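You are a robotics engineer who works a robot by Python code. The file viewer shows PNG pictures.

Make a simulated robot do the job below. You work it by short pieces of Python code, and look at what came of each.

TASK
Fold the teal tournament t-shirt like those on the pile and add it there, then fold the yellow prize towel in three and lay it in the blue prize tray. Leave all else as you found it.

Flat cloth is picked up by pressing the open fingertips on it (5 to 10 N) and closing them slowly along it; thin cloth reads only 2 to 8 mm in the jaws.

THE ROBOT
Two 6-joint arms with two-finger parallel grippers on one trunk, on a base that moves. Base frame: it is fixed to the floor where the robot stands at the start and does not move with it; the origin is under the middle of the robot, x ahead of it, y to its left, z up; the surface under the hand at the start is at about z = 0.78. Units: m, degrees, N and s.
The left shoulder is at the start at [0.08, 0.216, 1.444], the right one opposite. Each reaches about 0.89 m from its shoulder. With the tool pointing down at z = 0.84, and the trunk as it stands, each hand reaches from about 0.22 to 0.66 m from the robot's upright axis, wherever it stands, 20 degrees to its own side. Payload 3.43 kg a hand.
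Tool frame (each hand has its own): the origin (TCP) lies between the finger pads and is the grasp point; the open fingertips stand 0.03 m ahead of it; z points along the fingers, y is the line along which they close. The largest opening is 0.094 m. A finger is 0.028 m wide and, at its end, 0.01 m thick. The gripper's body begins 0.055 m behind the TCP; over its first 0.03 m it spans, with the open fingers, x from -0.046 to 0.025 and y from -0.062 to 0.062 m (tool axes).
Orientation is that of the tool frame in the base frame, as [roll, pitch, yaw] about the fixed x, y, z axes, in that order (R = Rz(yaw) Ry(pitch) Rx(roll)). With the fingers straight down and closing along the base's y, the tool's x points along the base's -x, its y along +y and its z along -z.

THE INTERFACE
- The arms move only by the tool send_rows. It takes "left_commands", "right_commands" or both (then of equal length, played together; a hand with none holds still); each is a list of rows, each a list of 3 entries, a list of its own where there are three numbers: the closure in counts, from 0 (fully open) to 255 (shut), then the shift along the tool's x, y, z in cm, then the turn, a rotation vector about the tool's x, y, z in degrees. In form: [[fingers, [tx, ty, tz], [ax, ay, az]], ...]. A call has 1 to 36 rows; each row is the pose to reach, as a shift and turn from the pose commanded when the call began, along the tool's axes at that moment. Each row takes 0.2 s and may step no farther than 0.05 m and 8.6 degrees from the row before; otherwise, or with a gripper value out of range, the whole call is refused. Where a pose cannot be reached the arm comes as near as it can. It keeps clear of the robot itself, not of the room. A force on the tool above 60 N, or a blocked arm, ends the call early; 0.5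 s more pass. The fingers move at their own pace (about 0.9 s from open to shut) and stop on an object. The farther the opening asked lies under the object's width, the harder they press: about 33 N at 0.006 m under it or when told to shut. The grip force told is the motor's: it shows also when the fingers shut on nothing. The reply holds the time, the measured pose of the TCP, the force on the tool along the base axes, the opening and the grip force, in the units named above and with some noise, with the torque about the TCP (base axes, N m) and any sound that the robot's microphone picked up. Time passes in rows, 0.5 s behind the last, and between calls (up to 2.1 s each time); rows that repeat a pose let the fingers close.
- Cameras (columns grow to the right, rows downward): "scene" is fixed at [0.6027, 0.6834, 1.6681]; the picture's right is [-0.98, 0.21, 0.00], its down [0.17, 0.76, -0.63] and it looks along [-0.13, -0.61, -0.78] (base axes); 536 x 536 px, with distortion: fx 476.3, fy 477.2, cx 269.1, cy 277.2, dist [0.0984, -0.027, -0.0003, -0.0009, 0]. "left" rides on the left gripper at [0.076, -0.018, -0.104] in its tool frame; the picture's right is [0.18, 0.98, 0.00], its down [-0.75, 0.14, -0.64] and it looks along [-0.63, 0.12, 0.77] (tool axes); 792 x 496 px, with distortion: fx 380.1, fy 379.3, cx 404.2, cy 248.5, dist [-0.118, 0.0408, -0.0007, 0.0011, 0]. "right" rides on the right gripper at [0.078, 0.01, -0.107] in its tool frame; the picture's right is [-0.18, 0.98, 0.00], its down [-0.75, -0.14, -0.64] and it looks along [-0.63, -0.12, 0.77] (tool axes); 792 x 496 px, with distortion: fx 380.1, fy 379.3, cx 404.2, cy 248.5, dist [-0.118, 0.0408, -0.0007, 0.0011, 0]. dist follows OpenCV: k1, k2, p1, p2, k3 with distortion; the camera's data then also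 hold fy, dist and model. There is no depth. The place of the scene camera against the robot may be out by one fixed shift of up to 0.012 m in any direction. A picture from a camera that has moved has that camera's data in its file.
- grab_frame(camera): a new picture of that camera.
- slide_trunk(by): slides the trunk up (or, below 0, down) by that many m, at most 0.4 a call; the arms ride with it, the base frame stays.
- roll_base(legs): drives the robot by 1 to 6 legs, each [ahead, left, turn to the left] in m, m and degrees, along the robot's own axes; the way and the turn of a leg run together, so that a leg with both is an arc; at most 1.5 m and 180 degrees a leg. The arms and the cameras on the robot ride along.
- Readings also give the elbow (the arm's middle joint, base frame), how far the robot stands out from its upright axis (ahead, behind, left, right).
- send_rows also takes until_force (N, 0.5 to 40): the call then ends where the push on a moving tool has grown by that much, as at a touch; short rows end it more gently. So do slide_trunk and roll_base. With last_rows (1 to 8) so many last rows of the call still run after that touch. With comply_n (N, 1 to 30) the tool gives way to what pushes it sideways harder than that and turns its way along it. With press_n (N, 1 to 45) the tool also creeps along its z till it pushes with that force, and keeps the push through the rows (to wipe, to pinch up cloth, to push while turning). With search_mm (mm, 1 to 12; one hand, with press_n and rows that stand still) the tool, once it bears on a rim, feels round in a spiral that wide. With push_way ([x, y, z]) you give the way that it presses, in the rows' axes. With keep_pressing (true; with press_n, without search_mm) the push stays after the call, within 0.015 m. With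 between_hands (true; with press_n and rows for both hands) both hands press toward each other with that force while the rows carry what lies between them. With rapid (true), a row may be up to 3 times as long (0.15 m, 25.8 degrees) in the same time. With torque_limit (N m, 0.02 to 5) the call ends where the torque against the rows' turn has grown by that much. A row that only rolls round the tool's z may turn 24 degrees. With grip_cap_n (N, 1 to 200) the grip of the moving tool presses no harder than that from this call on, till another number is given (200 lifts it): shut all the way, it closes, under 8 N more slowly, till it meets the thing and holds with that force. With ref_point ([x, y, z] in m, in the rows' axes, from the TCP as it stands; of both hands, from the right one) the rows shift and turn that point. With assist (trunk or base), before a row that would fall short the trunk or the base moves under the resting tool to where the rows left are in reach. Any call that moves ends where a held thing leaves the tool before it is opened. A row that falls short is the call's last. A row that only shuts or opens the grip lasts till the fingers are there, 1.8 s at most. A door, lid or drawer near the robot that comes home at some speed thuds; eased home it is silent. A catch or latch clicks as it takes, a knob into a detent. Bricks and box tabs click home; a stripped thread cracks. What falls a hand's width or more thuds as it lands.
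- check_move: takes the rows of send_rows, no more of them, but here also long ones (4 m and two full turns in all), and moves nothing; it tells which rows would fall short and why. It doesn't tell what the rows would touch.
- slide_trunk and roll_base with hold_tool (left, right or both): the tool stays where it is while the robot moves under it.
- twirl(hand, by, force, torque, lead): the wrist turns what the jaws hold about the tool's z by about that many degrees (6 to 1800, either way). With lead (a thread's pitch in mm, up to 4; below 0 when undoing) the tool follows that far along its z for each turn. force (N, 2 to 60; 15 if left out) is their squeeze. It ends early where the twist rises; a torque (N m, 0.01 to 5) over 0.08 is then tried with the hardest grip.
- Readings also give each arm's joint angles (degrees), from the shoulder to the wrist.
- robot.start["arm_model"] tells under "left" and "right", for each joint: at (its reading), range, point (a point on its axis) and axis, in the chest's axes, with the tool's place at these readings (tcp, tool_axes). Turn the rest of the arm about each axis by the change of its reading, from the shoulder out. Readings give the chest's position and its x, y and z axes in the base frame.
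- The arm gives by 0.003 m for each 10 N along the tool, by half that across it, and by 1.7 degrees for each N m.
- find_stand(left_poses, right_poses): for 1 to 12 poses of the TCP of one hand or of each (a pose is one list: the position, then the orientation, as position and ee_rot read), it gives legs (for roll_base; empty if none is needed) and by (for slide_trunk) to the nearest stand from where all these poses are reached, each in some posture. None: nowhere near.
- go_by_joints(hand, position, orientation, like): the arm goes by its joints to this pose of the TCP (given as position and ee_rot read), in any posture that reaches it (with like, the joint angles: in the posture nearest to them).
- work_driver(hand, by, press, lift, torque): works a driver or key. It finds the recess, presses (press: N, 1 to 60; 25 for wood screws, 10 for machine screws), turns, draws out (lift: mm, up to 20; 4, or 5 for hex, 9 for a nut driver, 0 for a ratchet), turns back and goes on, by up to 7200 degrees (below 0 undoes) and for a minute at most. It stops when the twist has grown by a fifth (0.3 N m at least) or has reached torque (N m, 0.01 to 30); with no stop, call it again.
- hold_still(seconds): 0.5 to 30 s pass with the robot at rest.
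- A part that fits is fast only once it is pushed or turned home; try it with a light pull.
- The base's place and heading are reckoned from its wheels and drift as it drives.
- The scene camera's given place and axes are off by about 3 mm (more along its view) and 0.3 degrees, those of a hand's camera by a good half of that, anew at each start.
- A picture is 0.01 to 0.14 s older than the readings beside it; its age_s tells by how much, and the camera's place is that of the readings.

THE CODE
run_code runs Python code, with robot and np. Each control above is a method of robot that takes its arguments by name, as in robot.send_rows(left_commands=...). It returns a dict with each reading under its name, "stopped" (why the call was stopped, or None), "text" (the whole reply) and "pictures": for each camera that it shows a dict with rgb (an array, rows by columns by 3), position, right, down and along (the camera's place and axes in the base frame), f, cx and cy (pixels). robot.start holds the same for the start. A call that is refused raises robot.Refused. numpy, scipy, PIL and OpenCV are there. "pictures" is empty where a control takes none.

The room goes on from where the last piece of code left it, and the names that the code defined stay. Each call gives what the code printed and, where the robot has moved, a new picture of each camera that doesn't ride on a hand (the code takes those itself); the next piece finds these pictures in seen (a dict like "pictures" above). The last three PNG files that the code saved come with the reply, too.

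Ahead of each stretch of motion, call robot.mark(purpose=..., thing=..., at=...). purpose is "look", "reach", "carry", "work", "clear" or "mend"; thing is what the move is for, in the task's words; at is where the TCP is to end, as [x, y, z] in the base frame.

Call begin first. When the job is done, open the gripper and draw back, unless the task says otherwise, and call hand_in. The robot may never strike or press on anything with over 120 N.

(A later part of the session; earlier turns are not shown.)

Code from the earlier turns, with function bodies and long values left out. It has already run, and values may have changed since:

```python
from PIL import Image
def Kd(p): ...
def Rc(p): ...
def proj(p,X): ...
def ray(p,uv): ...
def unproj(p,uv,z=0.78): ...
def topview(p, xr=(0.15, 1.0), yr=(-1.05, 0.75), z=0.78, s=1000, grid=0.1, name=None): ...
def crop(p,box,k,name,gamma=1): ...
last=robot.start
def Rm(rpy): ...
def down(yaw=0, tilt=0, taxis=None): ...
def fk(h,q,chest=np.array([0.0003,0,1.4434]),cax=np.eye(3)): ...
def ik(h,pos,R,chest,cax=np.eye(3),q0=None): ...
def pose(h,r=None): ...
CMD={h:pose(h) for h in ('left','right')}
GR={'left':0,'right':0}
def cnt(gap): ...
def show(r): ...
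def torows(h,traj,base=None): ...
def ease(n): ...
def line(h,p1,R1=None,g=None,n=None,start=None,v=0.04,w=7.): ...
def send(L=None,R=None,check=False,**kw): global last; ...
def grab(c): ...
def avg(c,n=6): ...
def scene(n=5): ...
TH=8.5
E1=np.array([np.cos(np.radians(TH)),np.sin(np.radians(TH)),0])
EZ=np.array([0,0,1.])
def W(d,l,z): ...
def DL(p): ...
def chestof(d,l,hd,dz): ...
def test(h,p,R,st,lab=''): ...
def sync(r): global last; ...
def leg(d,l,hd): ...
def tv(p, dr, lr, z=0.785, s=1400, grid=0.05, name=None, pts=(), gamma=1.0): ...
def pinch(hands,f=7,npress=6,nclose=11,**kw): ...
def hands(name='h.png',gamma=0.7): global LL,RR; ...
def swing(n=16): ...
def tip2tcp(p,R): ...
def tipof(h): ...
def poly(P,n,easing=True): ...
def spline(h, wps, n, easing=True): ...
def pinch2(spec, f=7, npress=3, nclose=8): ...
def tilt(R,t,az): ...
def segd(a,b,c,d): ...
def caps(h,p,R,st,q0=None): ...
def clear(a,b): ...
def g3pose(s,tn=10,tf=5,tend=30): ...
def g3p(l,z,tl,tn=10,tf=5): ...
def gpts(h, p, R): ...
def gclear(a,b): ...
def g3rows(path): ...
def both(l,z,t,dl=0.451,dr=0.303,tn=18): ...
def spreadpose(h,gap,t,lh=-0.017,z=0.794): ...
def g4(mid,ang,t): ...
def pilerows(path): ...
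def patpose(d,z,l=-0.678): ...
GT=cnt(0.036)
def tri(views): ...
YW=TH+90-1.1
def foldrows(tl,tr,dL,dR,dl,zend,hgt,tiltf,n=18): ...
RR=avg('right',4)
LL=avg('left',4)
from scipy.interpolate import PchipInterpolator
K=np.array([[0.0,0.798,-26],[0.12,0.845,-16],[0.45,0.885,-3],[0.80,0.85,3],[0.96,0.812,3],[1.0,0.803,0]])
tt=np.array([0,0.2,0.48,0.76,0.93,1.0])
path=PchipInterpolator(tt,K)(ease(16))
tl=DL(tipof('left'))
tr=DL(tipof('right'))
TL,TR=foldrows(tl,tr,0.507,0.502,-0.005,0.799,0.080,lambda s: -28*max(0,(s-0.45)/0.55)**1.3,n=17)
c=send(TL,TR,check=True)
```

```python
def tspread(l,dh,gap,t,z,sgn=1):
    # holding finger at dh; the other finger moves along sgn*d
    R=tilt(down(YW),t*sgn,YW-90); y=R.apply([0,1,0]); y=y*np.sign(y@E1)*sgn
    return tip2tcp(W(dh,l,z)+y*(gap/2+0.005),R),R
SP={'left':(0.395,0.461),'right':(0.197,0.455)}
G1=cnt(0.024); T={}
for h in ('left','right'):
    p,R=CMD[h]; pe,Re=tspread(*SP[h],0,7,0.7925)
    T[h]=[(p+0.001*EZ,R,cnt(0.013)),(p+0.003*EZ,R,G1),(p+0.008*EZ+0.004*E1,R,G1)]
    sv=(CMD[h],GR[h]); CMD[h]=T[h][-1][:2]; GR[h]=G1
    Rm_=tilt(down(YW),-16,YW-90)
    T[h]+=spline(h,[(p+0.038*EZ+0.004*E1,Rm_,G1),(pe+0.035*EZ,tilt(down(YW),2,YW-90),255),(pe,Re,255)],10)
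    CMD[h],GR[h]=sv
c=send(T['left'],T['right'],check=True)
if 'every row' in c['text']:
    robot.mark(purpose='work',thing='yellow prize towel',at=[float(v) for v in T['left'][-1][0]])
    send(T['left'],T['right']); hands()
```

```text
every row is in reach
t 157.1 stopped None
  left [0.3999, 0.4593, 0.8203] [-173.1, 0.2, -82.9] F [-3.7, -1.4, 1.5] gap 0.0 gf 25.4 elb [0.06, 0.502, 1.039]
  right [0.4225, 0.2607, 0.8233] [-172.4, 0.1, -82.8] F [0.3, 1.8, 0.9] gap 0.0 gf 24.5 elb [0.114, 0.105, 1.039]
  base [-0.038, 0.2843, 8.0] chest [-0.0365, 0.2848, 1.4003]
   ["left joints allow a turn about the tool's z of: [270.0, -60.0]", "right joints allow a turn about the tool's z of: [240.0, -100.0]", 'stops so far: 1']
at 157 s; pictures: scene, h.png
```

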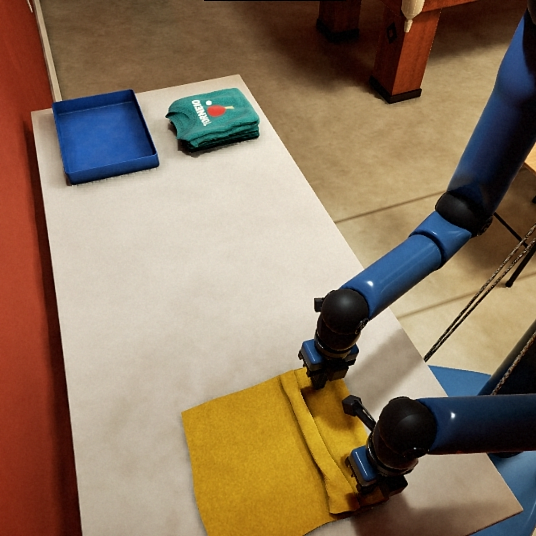

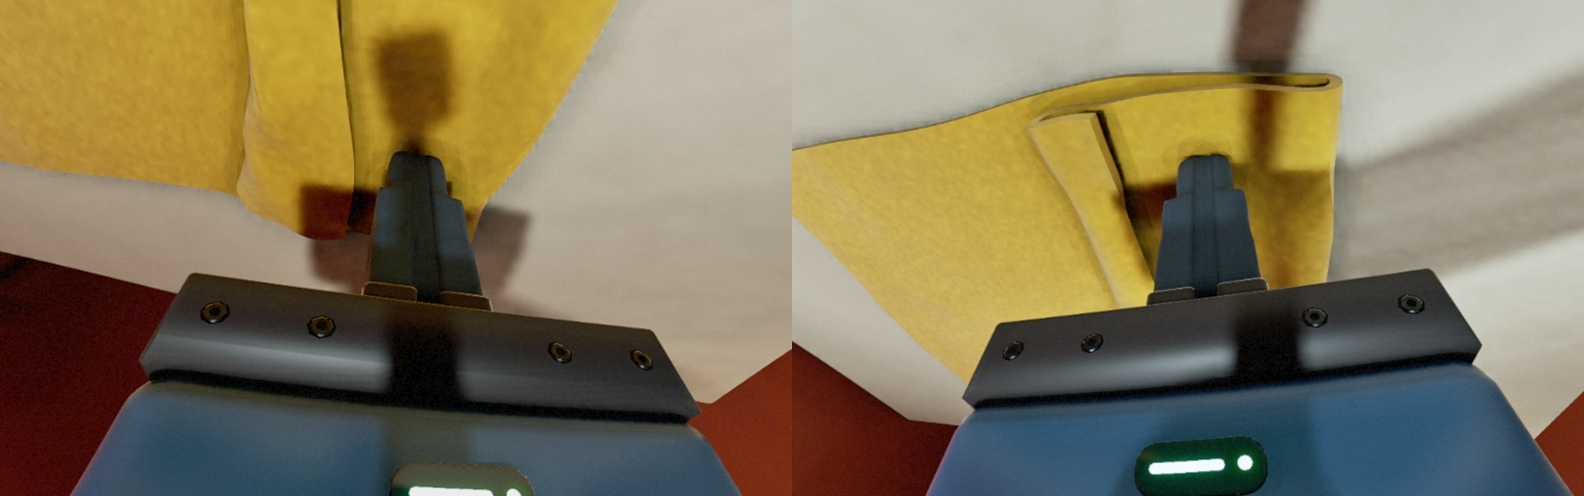

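```python
def spreadrows(l,dh,z,sgn=1,t0=7,t1=5,gmax=0.094):
    rows=[(*tspread(l,dh,0,t0,z,sgn),255)]*2+[(*tspread(l,dh,0,t1,z,sgn),255)]
    prev=0
    for g in np.linspace(0,gmax,10)[1:]:
        rows.append((*tspread(l,dh,prev,t1,z,sgn),cnt(g))); prev=g
    return rows+[(*tspread(l,dh,prev,t,z,sgn),cnt(prev)) for t in (4,2,1)]
TL=spreadrows(*SP['left'],0.7925); TR=spreadrows(*SP['right'],0.7925)
robot.mark(purpose='work',thing='yellow prize towel',at=[float(v) for v in TL[-1][0]])
send(TL,TR,press_n=7); hands()
S=scene(); tv(S,(0.3,0.82),(0.08,0.58),z=0.787,s=1600,name='a.png')
```

```text
t 161.3 stopped None
  left [0.449, 0.4656, 0.8187] [-179.2, 0.4, -82.8] F [-3.5, 0.0, 4.4] gap 0.0937 gf 0.1 elb [0.131, 0.497, 1.056]
  right [0.4723, 0.2676, 0.8189] [-178.6, 0.0, -82.8] F [0.8, -0.1, 3.9] gap 0.0937 gf 0.1 elb [0.18, 0.133, 1.056]
  base [-0.038, 0.2843, 8.0] chest [-0.0375, 0.2848, 1.4002]
   ["left joints allow a turn about the tool's z of: [270.0, -60.0]", "right joints allow a turn about the tool's z of: [240.0, -100.0]", 'stops so far: 1']
at 161 s; pictures: scene, h.png, a.png
```

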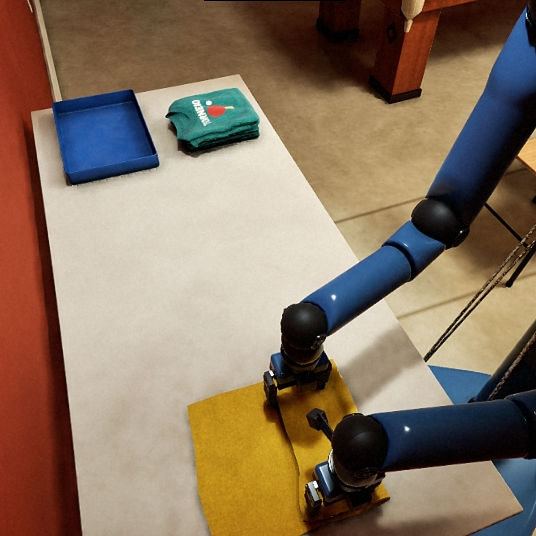

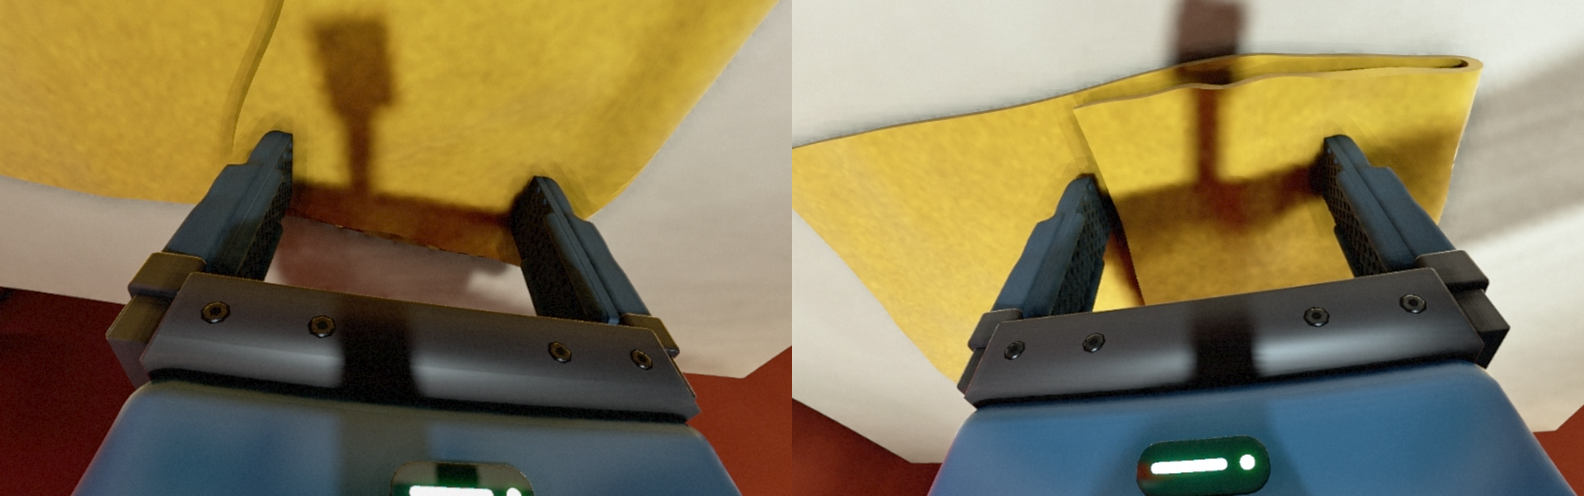

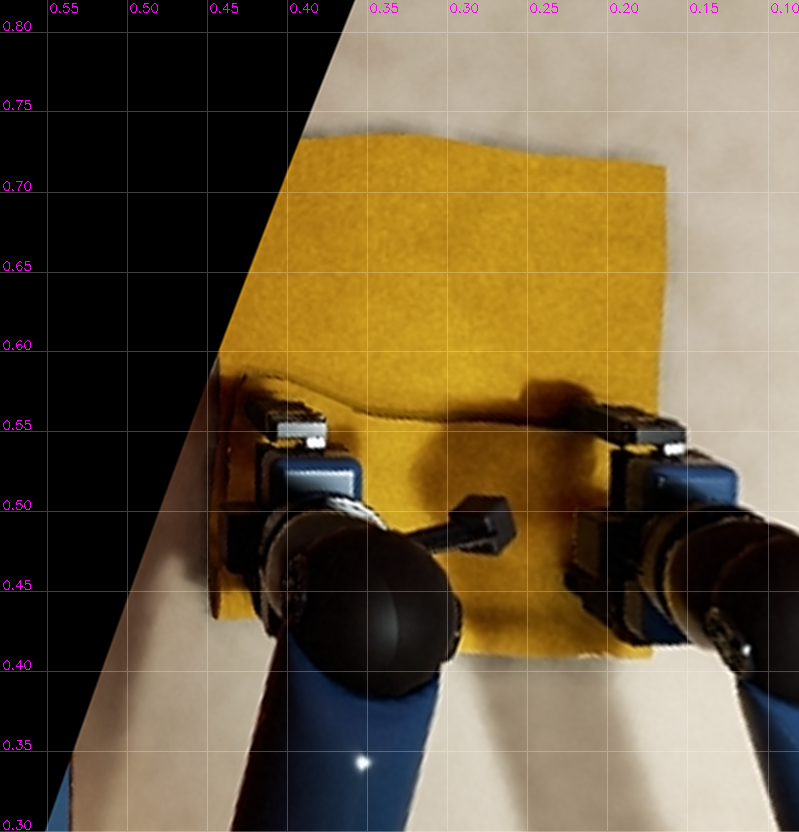

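```python
T={}
for h,tg in (('left',W(0.708,0.398,0.99)),('right',W(0.693,0.178,0.99))):
    p,R=CMD[h]
    T[h]=spline(h,[(p+0.035*EZ,R,0),(tg,down(YW-2),GT)],10)
c=send(T['left'],T['right'],check=True)
if 'every row' in c['text']:
    robot.mark(purpose='reach',thing='yellow prize towel',at=[float(v) for v in T['left'][-1][0]])
    send(T['left'],T['right']); hands()
    kw=dict(z=0.785,s=1800,gamma=0.8,grid=0.02)
    a=tv(LL,(0.36,0.78),(0.10,0.50),**kw); b=tv(RR,(0.36,0.78),(0.10,0.50),**kw)
    Image.fromarray(np.hstack([a,b])).save('b.png')
    S=scene(); tv(S,(0.3,0.82),(0.08,0.58),z=0.787,s=1600,name='a.png')
```

```text
every row is in reach
t 163.8 stopped None
  left [0.6421, 0.4991, 0.9892] [179.9, -0.1, -84.7] F [-1.8, -0.5, 1.7] gap 0.0357 gf 0.1 elb [0.323, 0.504, 1.21]
  right [0.6588, 0.2775, 0.9896] [-179.6, -0.1, -84.4] F [0.2, 0.6, 1.6] gap 0.0365 gf 0.1 elb [0.354, 0.176, 1.19]
  base [-0.038, 0.2843, 8.0] chest [-0.0369, 0.2847, 1.4002]
   ["left joints allow a turn about the tool's z of: [260.0, -70.0]", "right joints allow a turn about the tool's z of: [250.0, -90.0]", 'stops so far: 1']
at 164 s; pictures: scene, h.png, b.png, a.png
```

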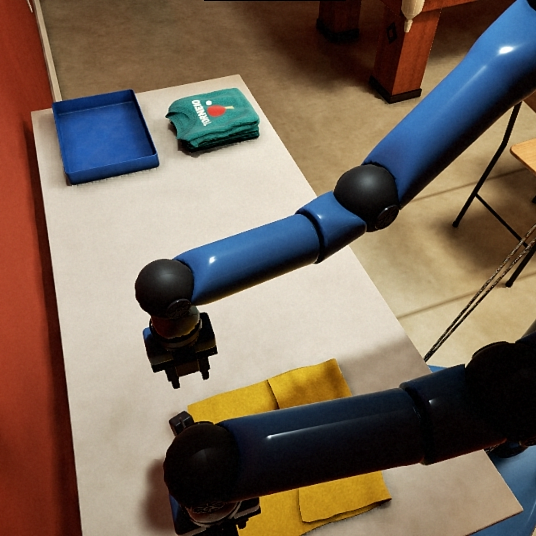

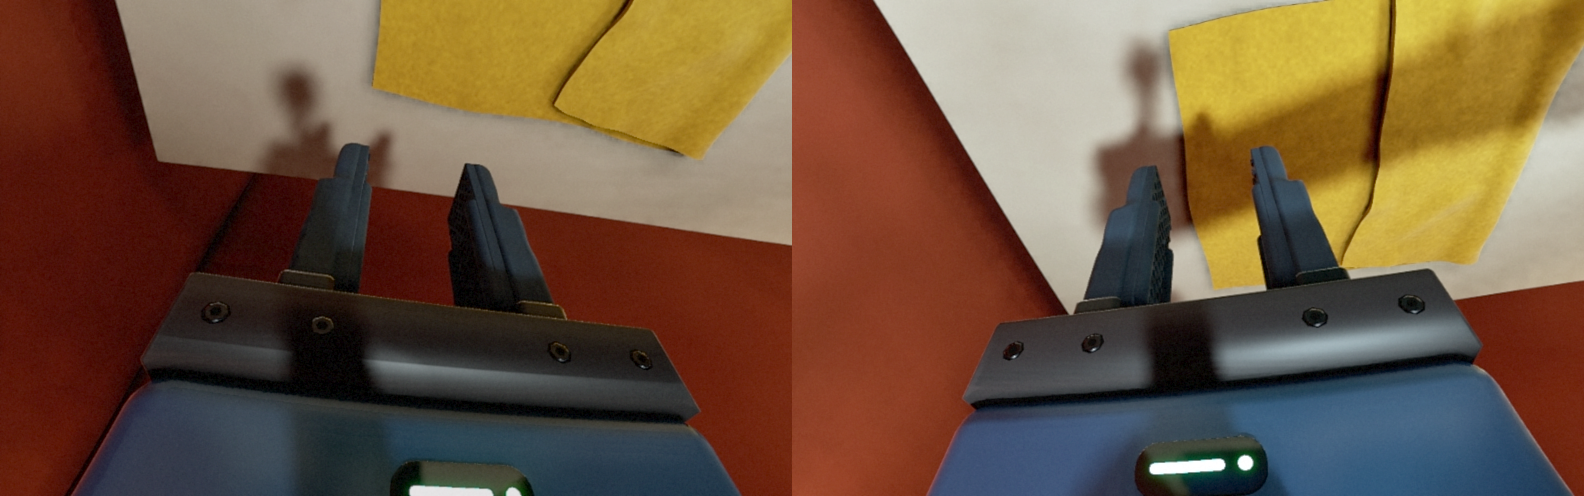

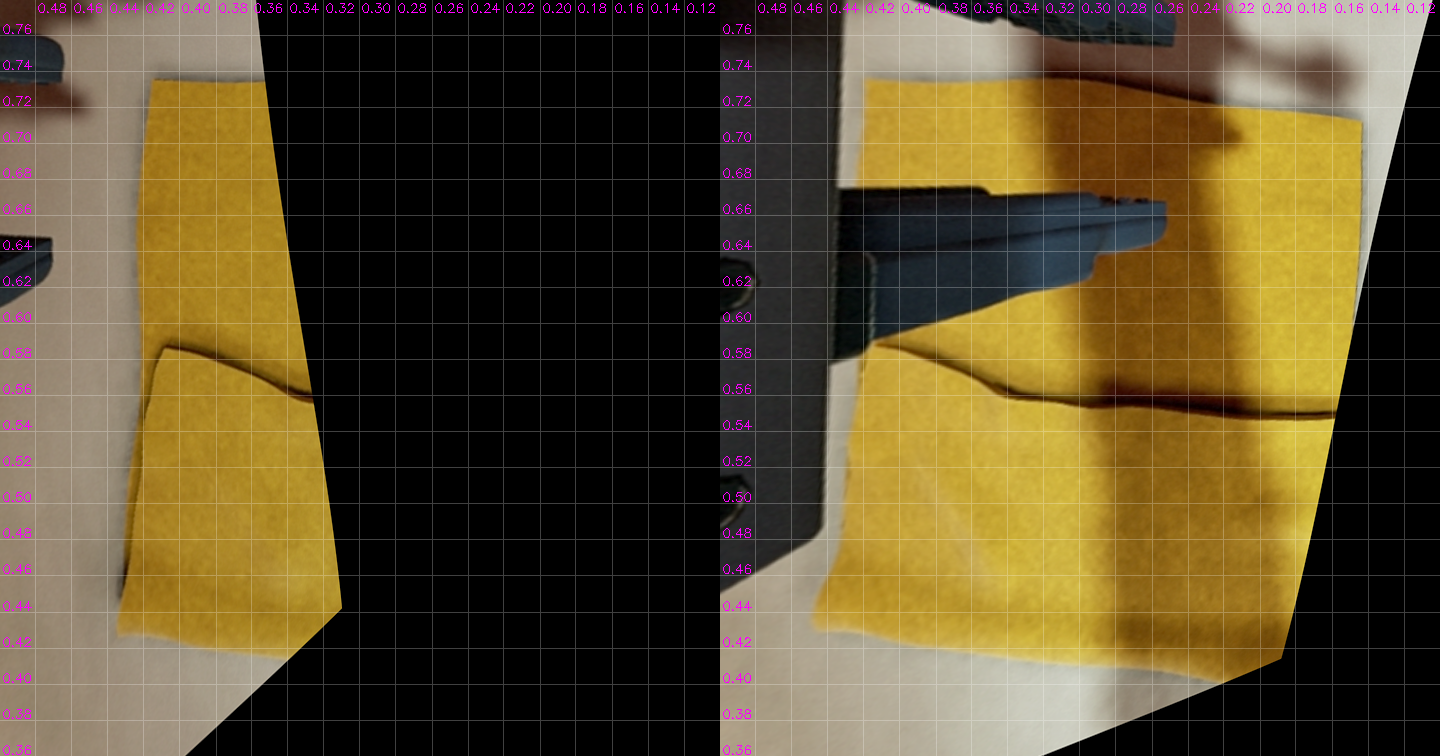

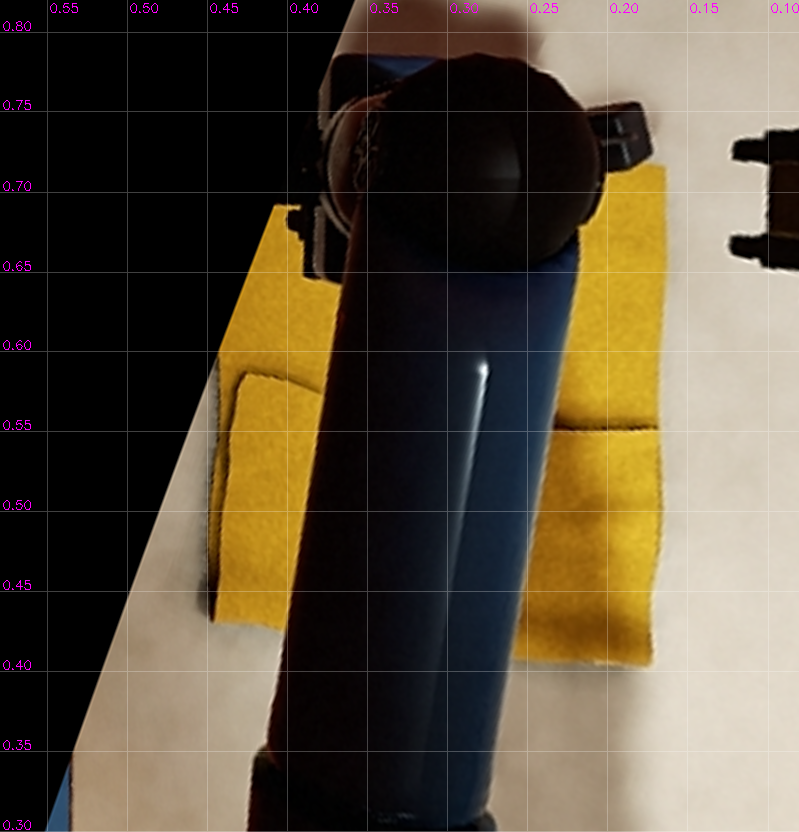

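```python
YW=TH+90-4.5
U=np.array([np.cos(np.radians(YW-90)),np.sin(np.radians(YW-90)),0])
def pinch3(spec,f=7,npress=3,nclose=8):
    T={}
    for h,sh in spec.items():
        p,R=CMD[h]; g=GR[h]; sh=np.array(sh,float)
        gs=[int(round(g+(255-g)*(i+1)/nclose)) for i in range(nclose)]
        T[h]=[(p,R,g)]*npress+[(p+sh*min(1,(i+1)/(nclose-1)),R,gs[i]) for i in range(nclose)]+[(p+sh,R,255)]*2
    return send(T.get('left'),T.get('right'),press_n=f)
PL=W(0.711,0.390,0.816); PR=W(0.692,0.172,0.816)
robot.mark(purpose='reach',thing='yellow prize towel',at=[float(v) for v in PL])
sync(robot.slide_trunk(by=-0.16))
TL=spline('left',[(PL+0.007*EZ,down(YW),GT),(PL,down(YW),GT)],3); TR=spline('right',[(PR+0.007*EZ,down(YW),GT),(PR,down(YW),GT)],3)
c=send(TL,TR,check=True)
if 'every row' in c['text']:
    send(TL,TR)
    pinch3({'left':-0.015*U,'right':-0.015*U})
    hands()
    print(DL(tipof('left')),DL(tipof('right')))
    S=scene(); tv(S,(0.3,0.82),(0.08,0.58),z=0.787,s=1600,name='a.png')
```

```text
t 166.3 stopped None
  left [0.642, 0.4992, 0.8291] [179.9, -0.1, -84.7] F [-1.5, -0.4, 1.9] gap 0.0357 gf 0.0 elb [0.323, 0.504, 1.05]
  right [0.6591, 0.278, 0.8301] [-179.5, -0.1, -84.3] F [1.0, 1.1, 1.1] gap 0.0365 gf 0.0 elb [0.3539, 0.177, 1.031]
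  base [-0.038, 0.2843, 8.0] chest [-0.0367, 0.2848, 1.2409]
   ['stops so far: 1']
every row is in reach
t 167.3 stopped None
  left [0.6455, 0.4908, 0.8161] [-179.9, -0.1, -86.0] F [-1.8, -0.2, 1.8] gap 0.0357 gf 0.0 elb [0.327, 0.5, 1.057]
  right [0.6588, 0.2723, 0.8156] [179.6, 0.2, -86.4] F [2.5, 1.1, 2.6] gap 0.0365 gf 0.0 elb [0.356, 0.174, 1.032]
  base [-0.038, 0.2843, 8.0] chest [-0.0364, 0.2849, 1.2408]
   ["left joints allow a turn about the tool's z of: [260.0, -70.0]", "right joints allow a turn about the tool's z of: [240.0, -90.0]", 'stops so far: 1']
t 174.9 stopped None
  left [0.6312, 0.4889, 0.8142] [-179.3, -0.3, -86.1] F [-0.9, -4.1, 6.4] gap 0.0041 gf 32.8 elb [0.31, 0.5, 1.031]
  right [0.644, 0.2719, 0.8144] [179.9, 0.5, -86.4] F [1.1, 2.8, 7.5] gap 0.0049 gf 9.7 elb [0.342, 0.171, 1.013]
  base [-0.038, 0.2843, 8.0] chest [-0.0379, 0.2847, 1.2409]
   ["left joints allow a turn about the tool's z of: [260.0, -70.0]", "right joints allow a turn about the tool's z of: [240.0, -90.0]", 'stops so far: 1']
[0.697 0.39  0.784] [0.677 0.174 0.784]
at 175 s; pictures: scene, h.png, a.png
```

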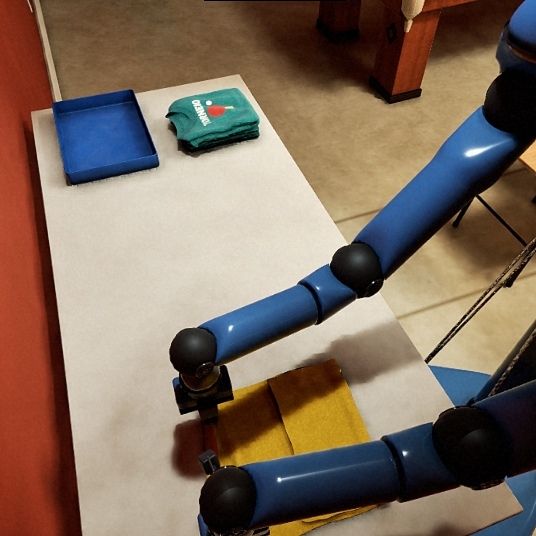

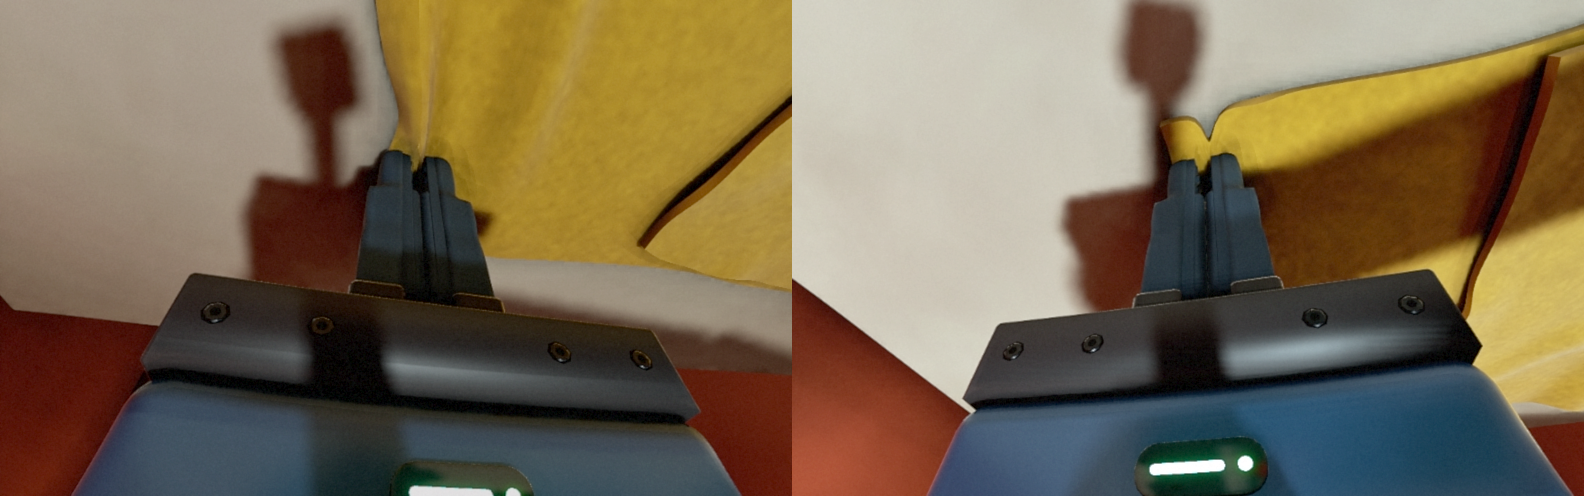

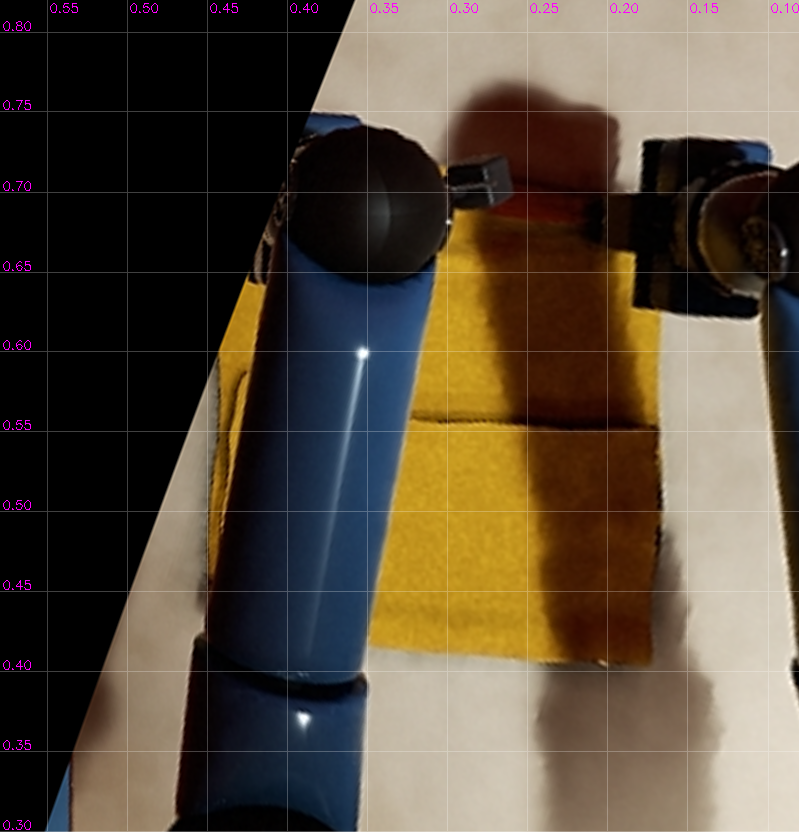

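```python
tl=DL(tipof('left')); tr=DL(tipof('right'))
for te,ex in ((45,0.9),(40,0.7),(45,0.6)):
    TL,TR=foldrows(tl,tr,0.499,0.468,0.016,0.804,0.085,lambda s: te*s**ex,n=18)
    c=send(TL,TR,check=True)
    if 'every row' in c['text']: break
if 'every row' in c['text']:
    print(te,ex)
    robot.mark(purpose='work',thing='yellow prize towel',at=[float(v) for v in TL[-1][0]])
    send(TL,TR); hands()
    kw=dict(z=0.79,s=1800,gamma=0.8,grid=0.02)
    a=tv(LL,(0.34,0.70),(0.10,0.50),**kw); b=tv(RR,(0.34,0.70),(0.10,0.50),**kw)
    Image.fromarray(np.hstack([a,b])).save('b.png')
    S=scene(); tv(S,(0.3,0.72),(0.08,0.58),z=0.79,s=1600,name='a.png')
```

```text
every row is in reach
45 0.9
t 178.9 stopped None
  left [0.4115, 0.4729, 0.8236] [-135.5, 0.1, -86.0] F [-2.6, -2.7, 3.7] gap 0.0032 gf 32.8 elb [-0.033, 0.518, 0.88]
  right [0.4126, 0.2551, 0.8228] [-135.0, -0.4, -86.0] F [-1.8, 2.8, 1.5] gap 0.0035 gf 6.1 elb [0.032, 0.049, 0.88]
  base [-0.038, 0.2843, 8.0] chest [-0.037, 0.2847, 1.2409]
   ["left joints allow a turn about the tool's z of: [270.0, -60.0]", "right joints allow a turn about the tool's z of: [220.0, -110.0]", 'stops so far: 1']
at 179 s; pictures: scene, h.png, b.png, a.png
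```

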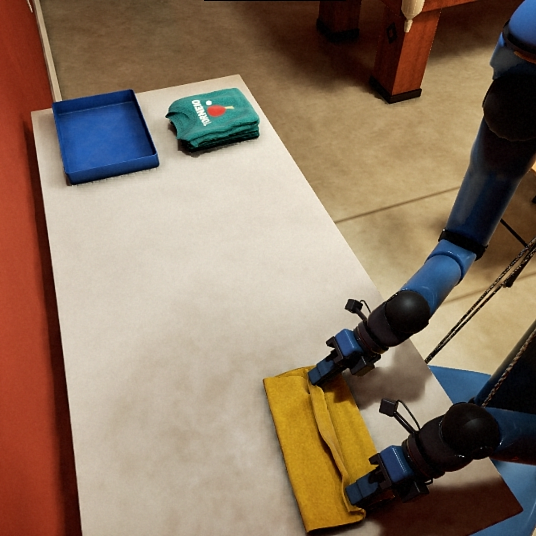

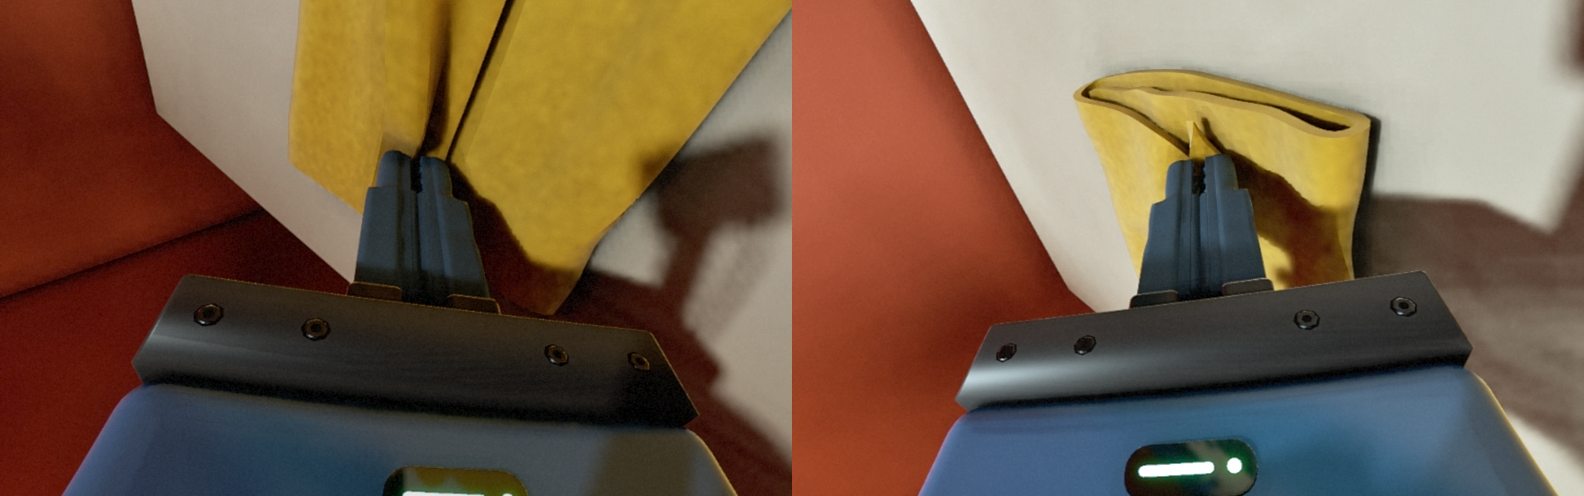

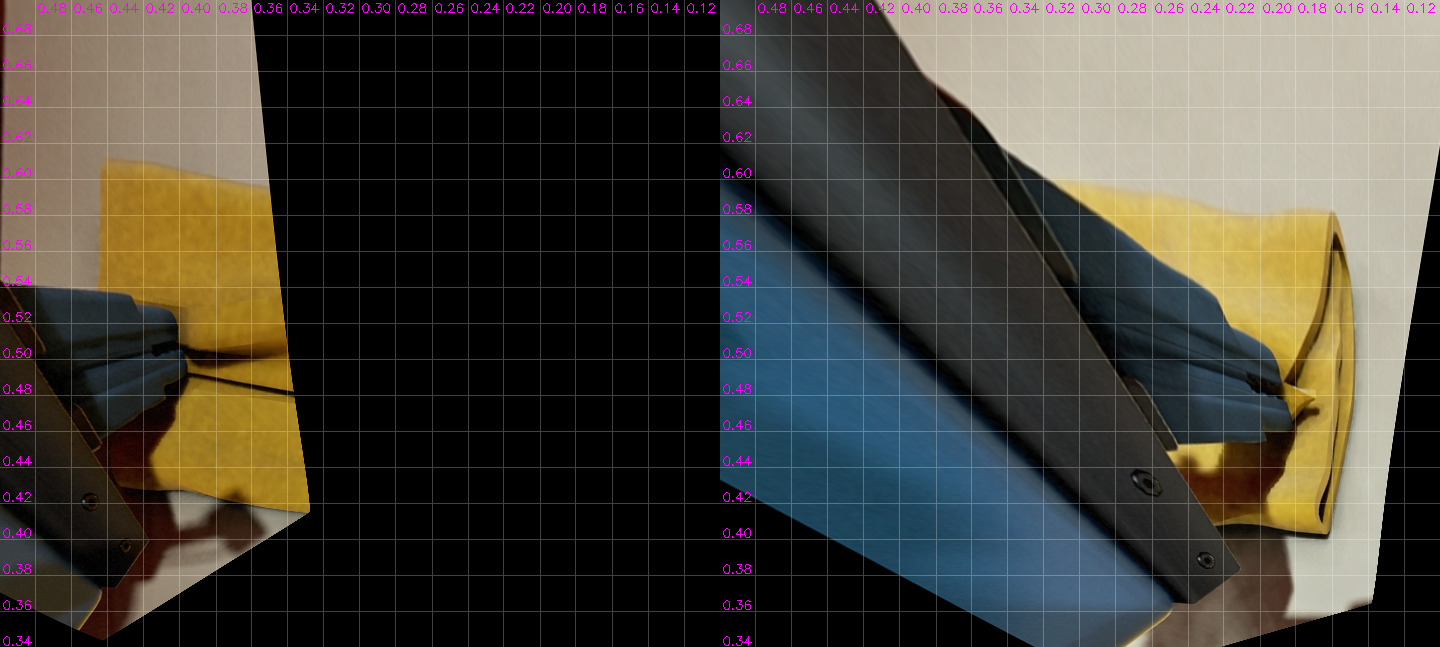

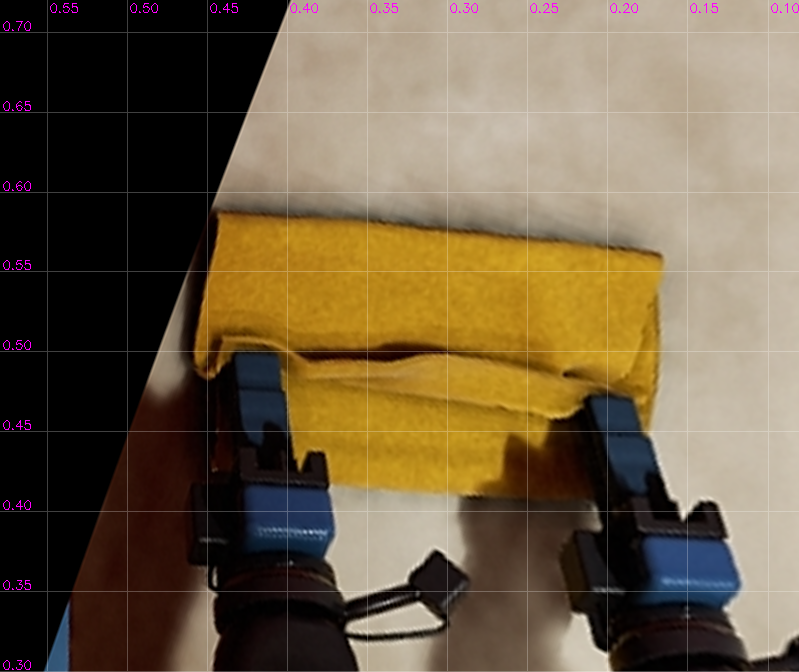

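```python
G1=cnt(0.024); T={}
for h in ('left','right'):
    p,R=CMD[h]
    T[h]=[(p+0.002*EZ,R,cnt(0.013)),(p+0.005*EZ-0.002*U,R,G1),(p+0.008*EZ-0.008*U,R,G1),(p+0.014*EZ-0.018*U,R,G1)]
robot.mark(purpose='clear',thing='yellow prize towel',at=[float(v) for v in T['left'][-1][0]+0.07*EZ])
send(T['left'],T['right'])
sync(robot.slide_trunk(by=0.07)); hands()
kw=dict(z=0.795,s=1800,gamma=0.8,grid=0.02)
a=tv(LL,(0.34,0.70),(0.10,0.50),**kw); b=tv(RR,(0.34,0.70),(0.10,0.50),**kw)
Image.fromarray(np.hstack([a,b])).save('b.png')
S=scene(); tv(S,(0.3,0.72),(0.08,0.58),z=0.795,s=1600,name='a.png')
```

```text
t 180.3 stopped None
  left [0.3938, 0.4721, 0.8384] [-135.6, 0.1, -86.0] F [-1.6, -1.0, 1.1] gap 0.0241 gf 0.2 elb [-0.046, 0.521, 0.882]
  right [0.3946, 0.2532, 0.8359] [-135.0, -0.4, -86.0] F [-1.0, 1.0, -1.3] gap 0.0235 gf 0.0 elb [0.025, 0.04, 0.882]
  base [-0.038, 0.2843, 8.0] chest [-0.0369, 0.2848, 1.2408]
   ["left joints allow a turn about the tool's z of: [270.0, -60.0]", "right joints allow a turn about the tool's z of: [220.0, -110.0]", 'stops so far: 1']
t 181.8 stopped None
  left [0.3941, 0.4724, 0.9073] [-135.6, 0.1, -86.0] F [0.0, -1.0, 1.8] gap 0.0241 gf 0.1 elb [-0.046, 0.521, 0.951]
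  right [0.3954, 0.2531, 0.9053] [-135.1, -0.4, -86.0] F [-1.3, 0.6, -0.9] gap 0.0235 gf 0.0 elb [0.025, 0.04, 0.952]
  base [-0.038, 0.2843, 8.0] chest [-0.0366, 0.2849, 1.3103]
   ['stops so far: 1']
at 182 s; pictures: scene, h.png, b.png, a.png
```

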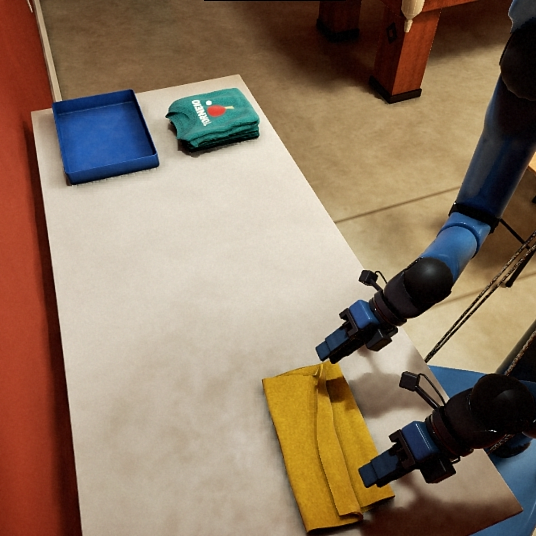

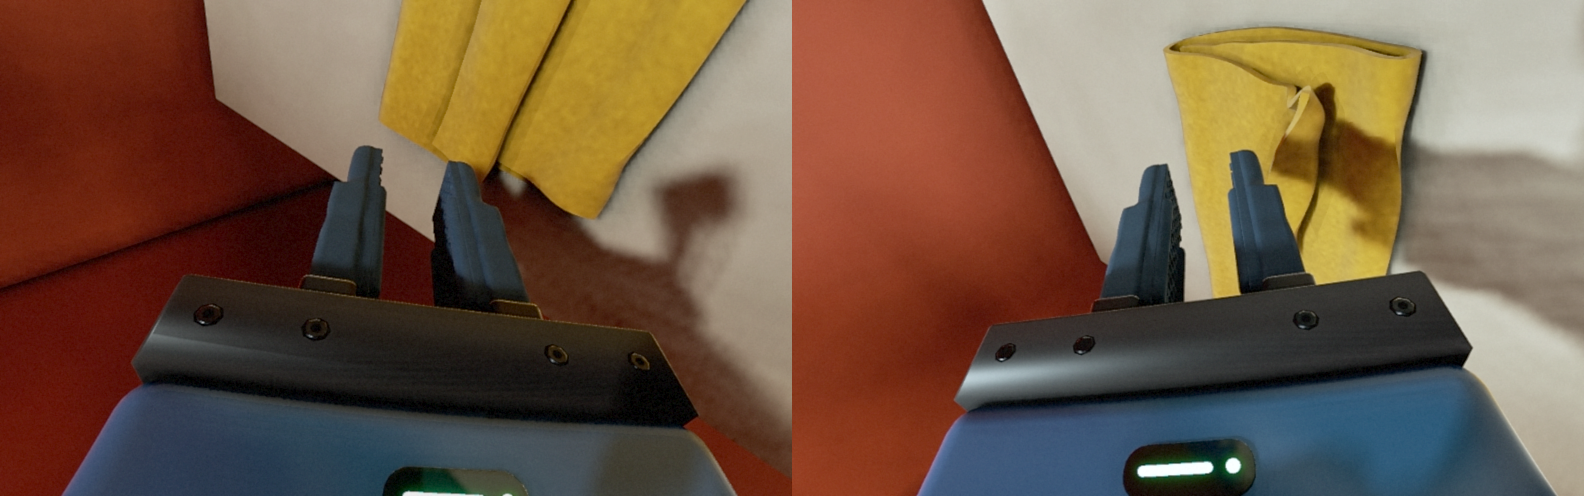

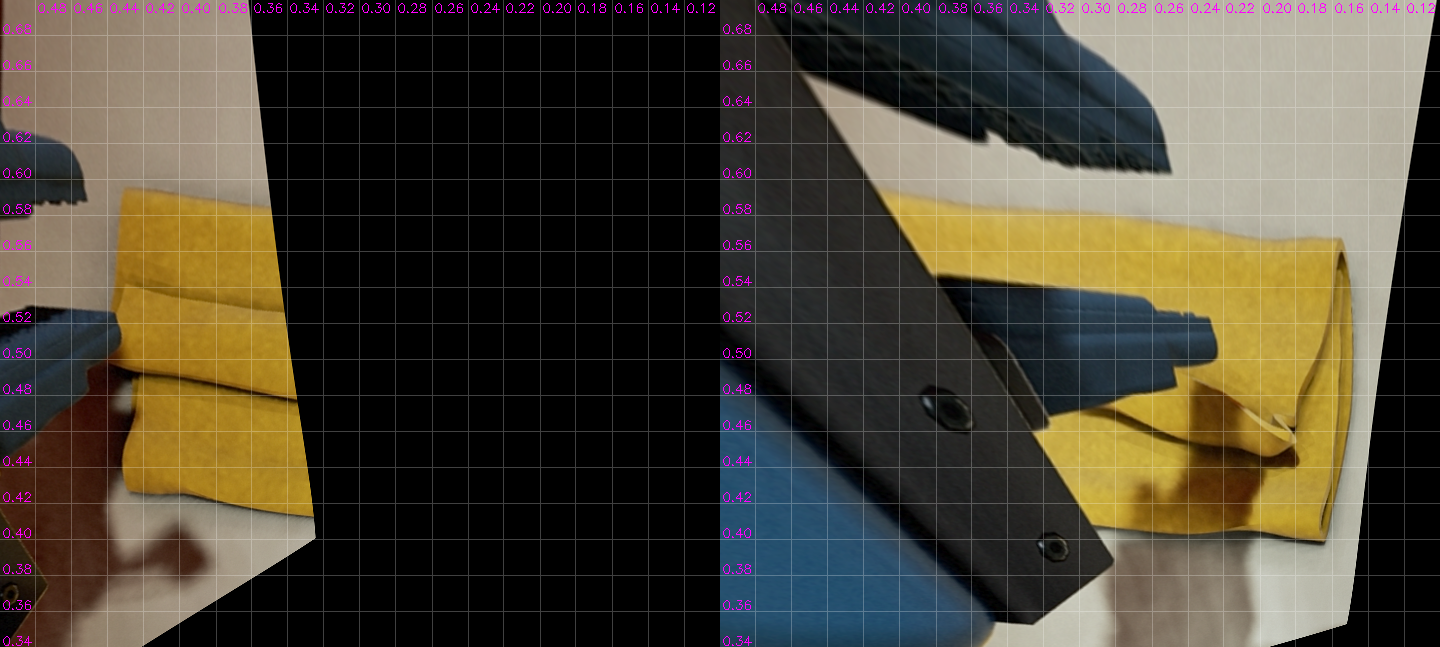

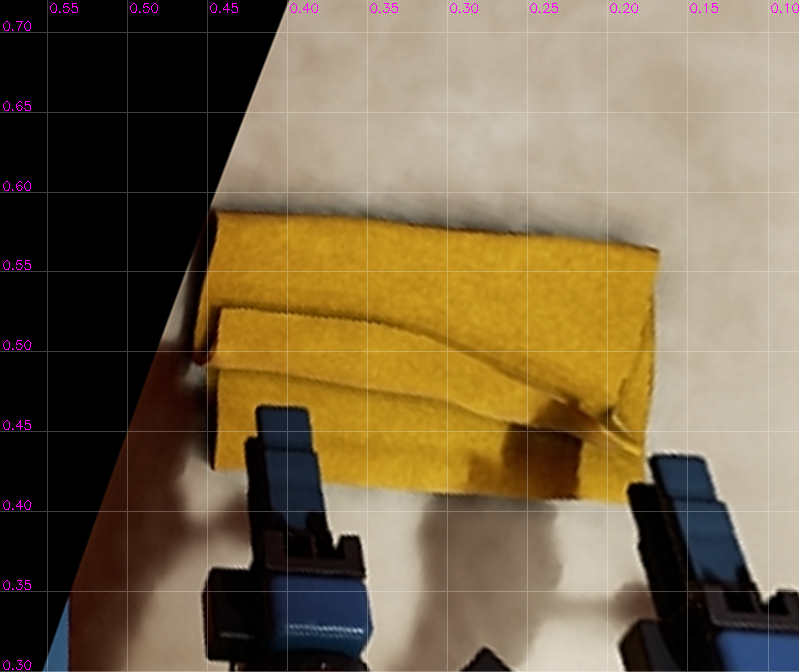

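```python
S=scene(6); hands()
a=tv(S,(0.33,0.68),(0.08,0.5),z=0.793,s=1400)
b=tv(LL,(0.33,0.68),(0.08,0.5),z=0.793,s=1400,gamma=0.8)
c=tv(RR,(0.33,0.68),(0.08,0.5),z=0.793,s=1400,gamma=0.8)
Image.fromarray(np.hstack([a,b,c])).save('t.png')
Image.fromarray(S['rgb']).resize((1072,1072),Image.LANCZOS).save('s.png')
print(last['text'])
```

```text
t: 181.8
left_position: [0.3941, 0.4724, 0.9073]
left_ee_rot: [-135.6, 0.1, -86.0]
left_ft_force: [0.0, -1.0, 1.8]
left_torque: [0.1, 0.04, -0.33]
left_finger_gap: 0.0241
left_grip_force: 0.1
left_joint angles: [-19.1, -15.3, 0.0, 130.7, -11.3, -72.4, 104.4]
left_elbow: [-0.046, 0.521, 0.951]
right_position: [0.3954, 0.2531, 0.9053]
right_ee_rot: [-135.1, -0.4, -86.0]
right_ft_force: [-1.3, 0.6, -0.9]
right_torque: [-0.06, -0.42, -0.75]
right_finger_gap: 0.0235
right_grip_force: 0.0
right_joint angles: [-34.3, -15.8, 0.0, 130.5, -26.8, -78.1, -55.2]
right_elbow: [0.025, 0.04, 0.952]
trunk travel left (down, up): [-0.642, 0.198]
robot x, y, heading: [-0.038, 0.2843, 8.0]
stands out: [0.49, 0.41, 0.35, 0.36]
chest position: [-0.0366, 0.2849, 1.3103]
chest axes: [[0.9906, 0.137, -0.0001], [-0.137, 0.9906, 0.0], [0.0001, 0.0, 1.0]]
stops so far: 1
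at 182 s; pictures: h.png, t.png, s.png
```

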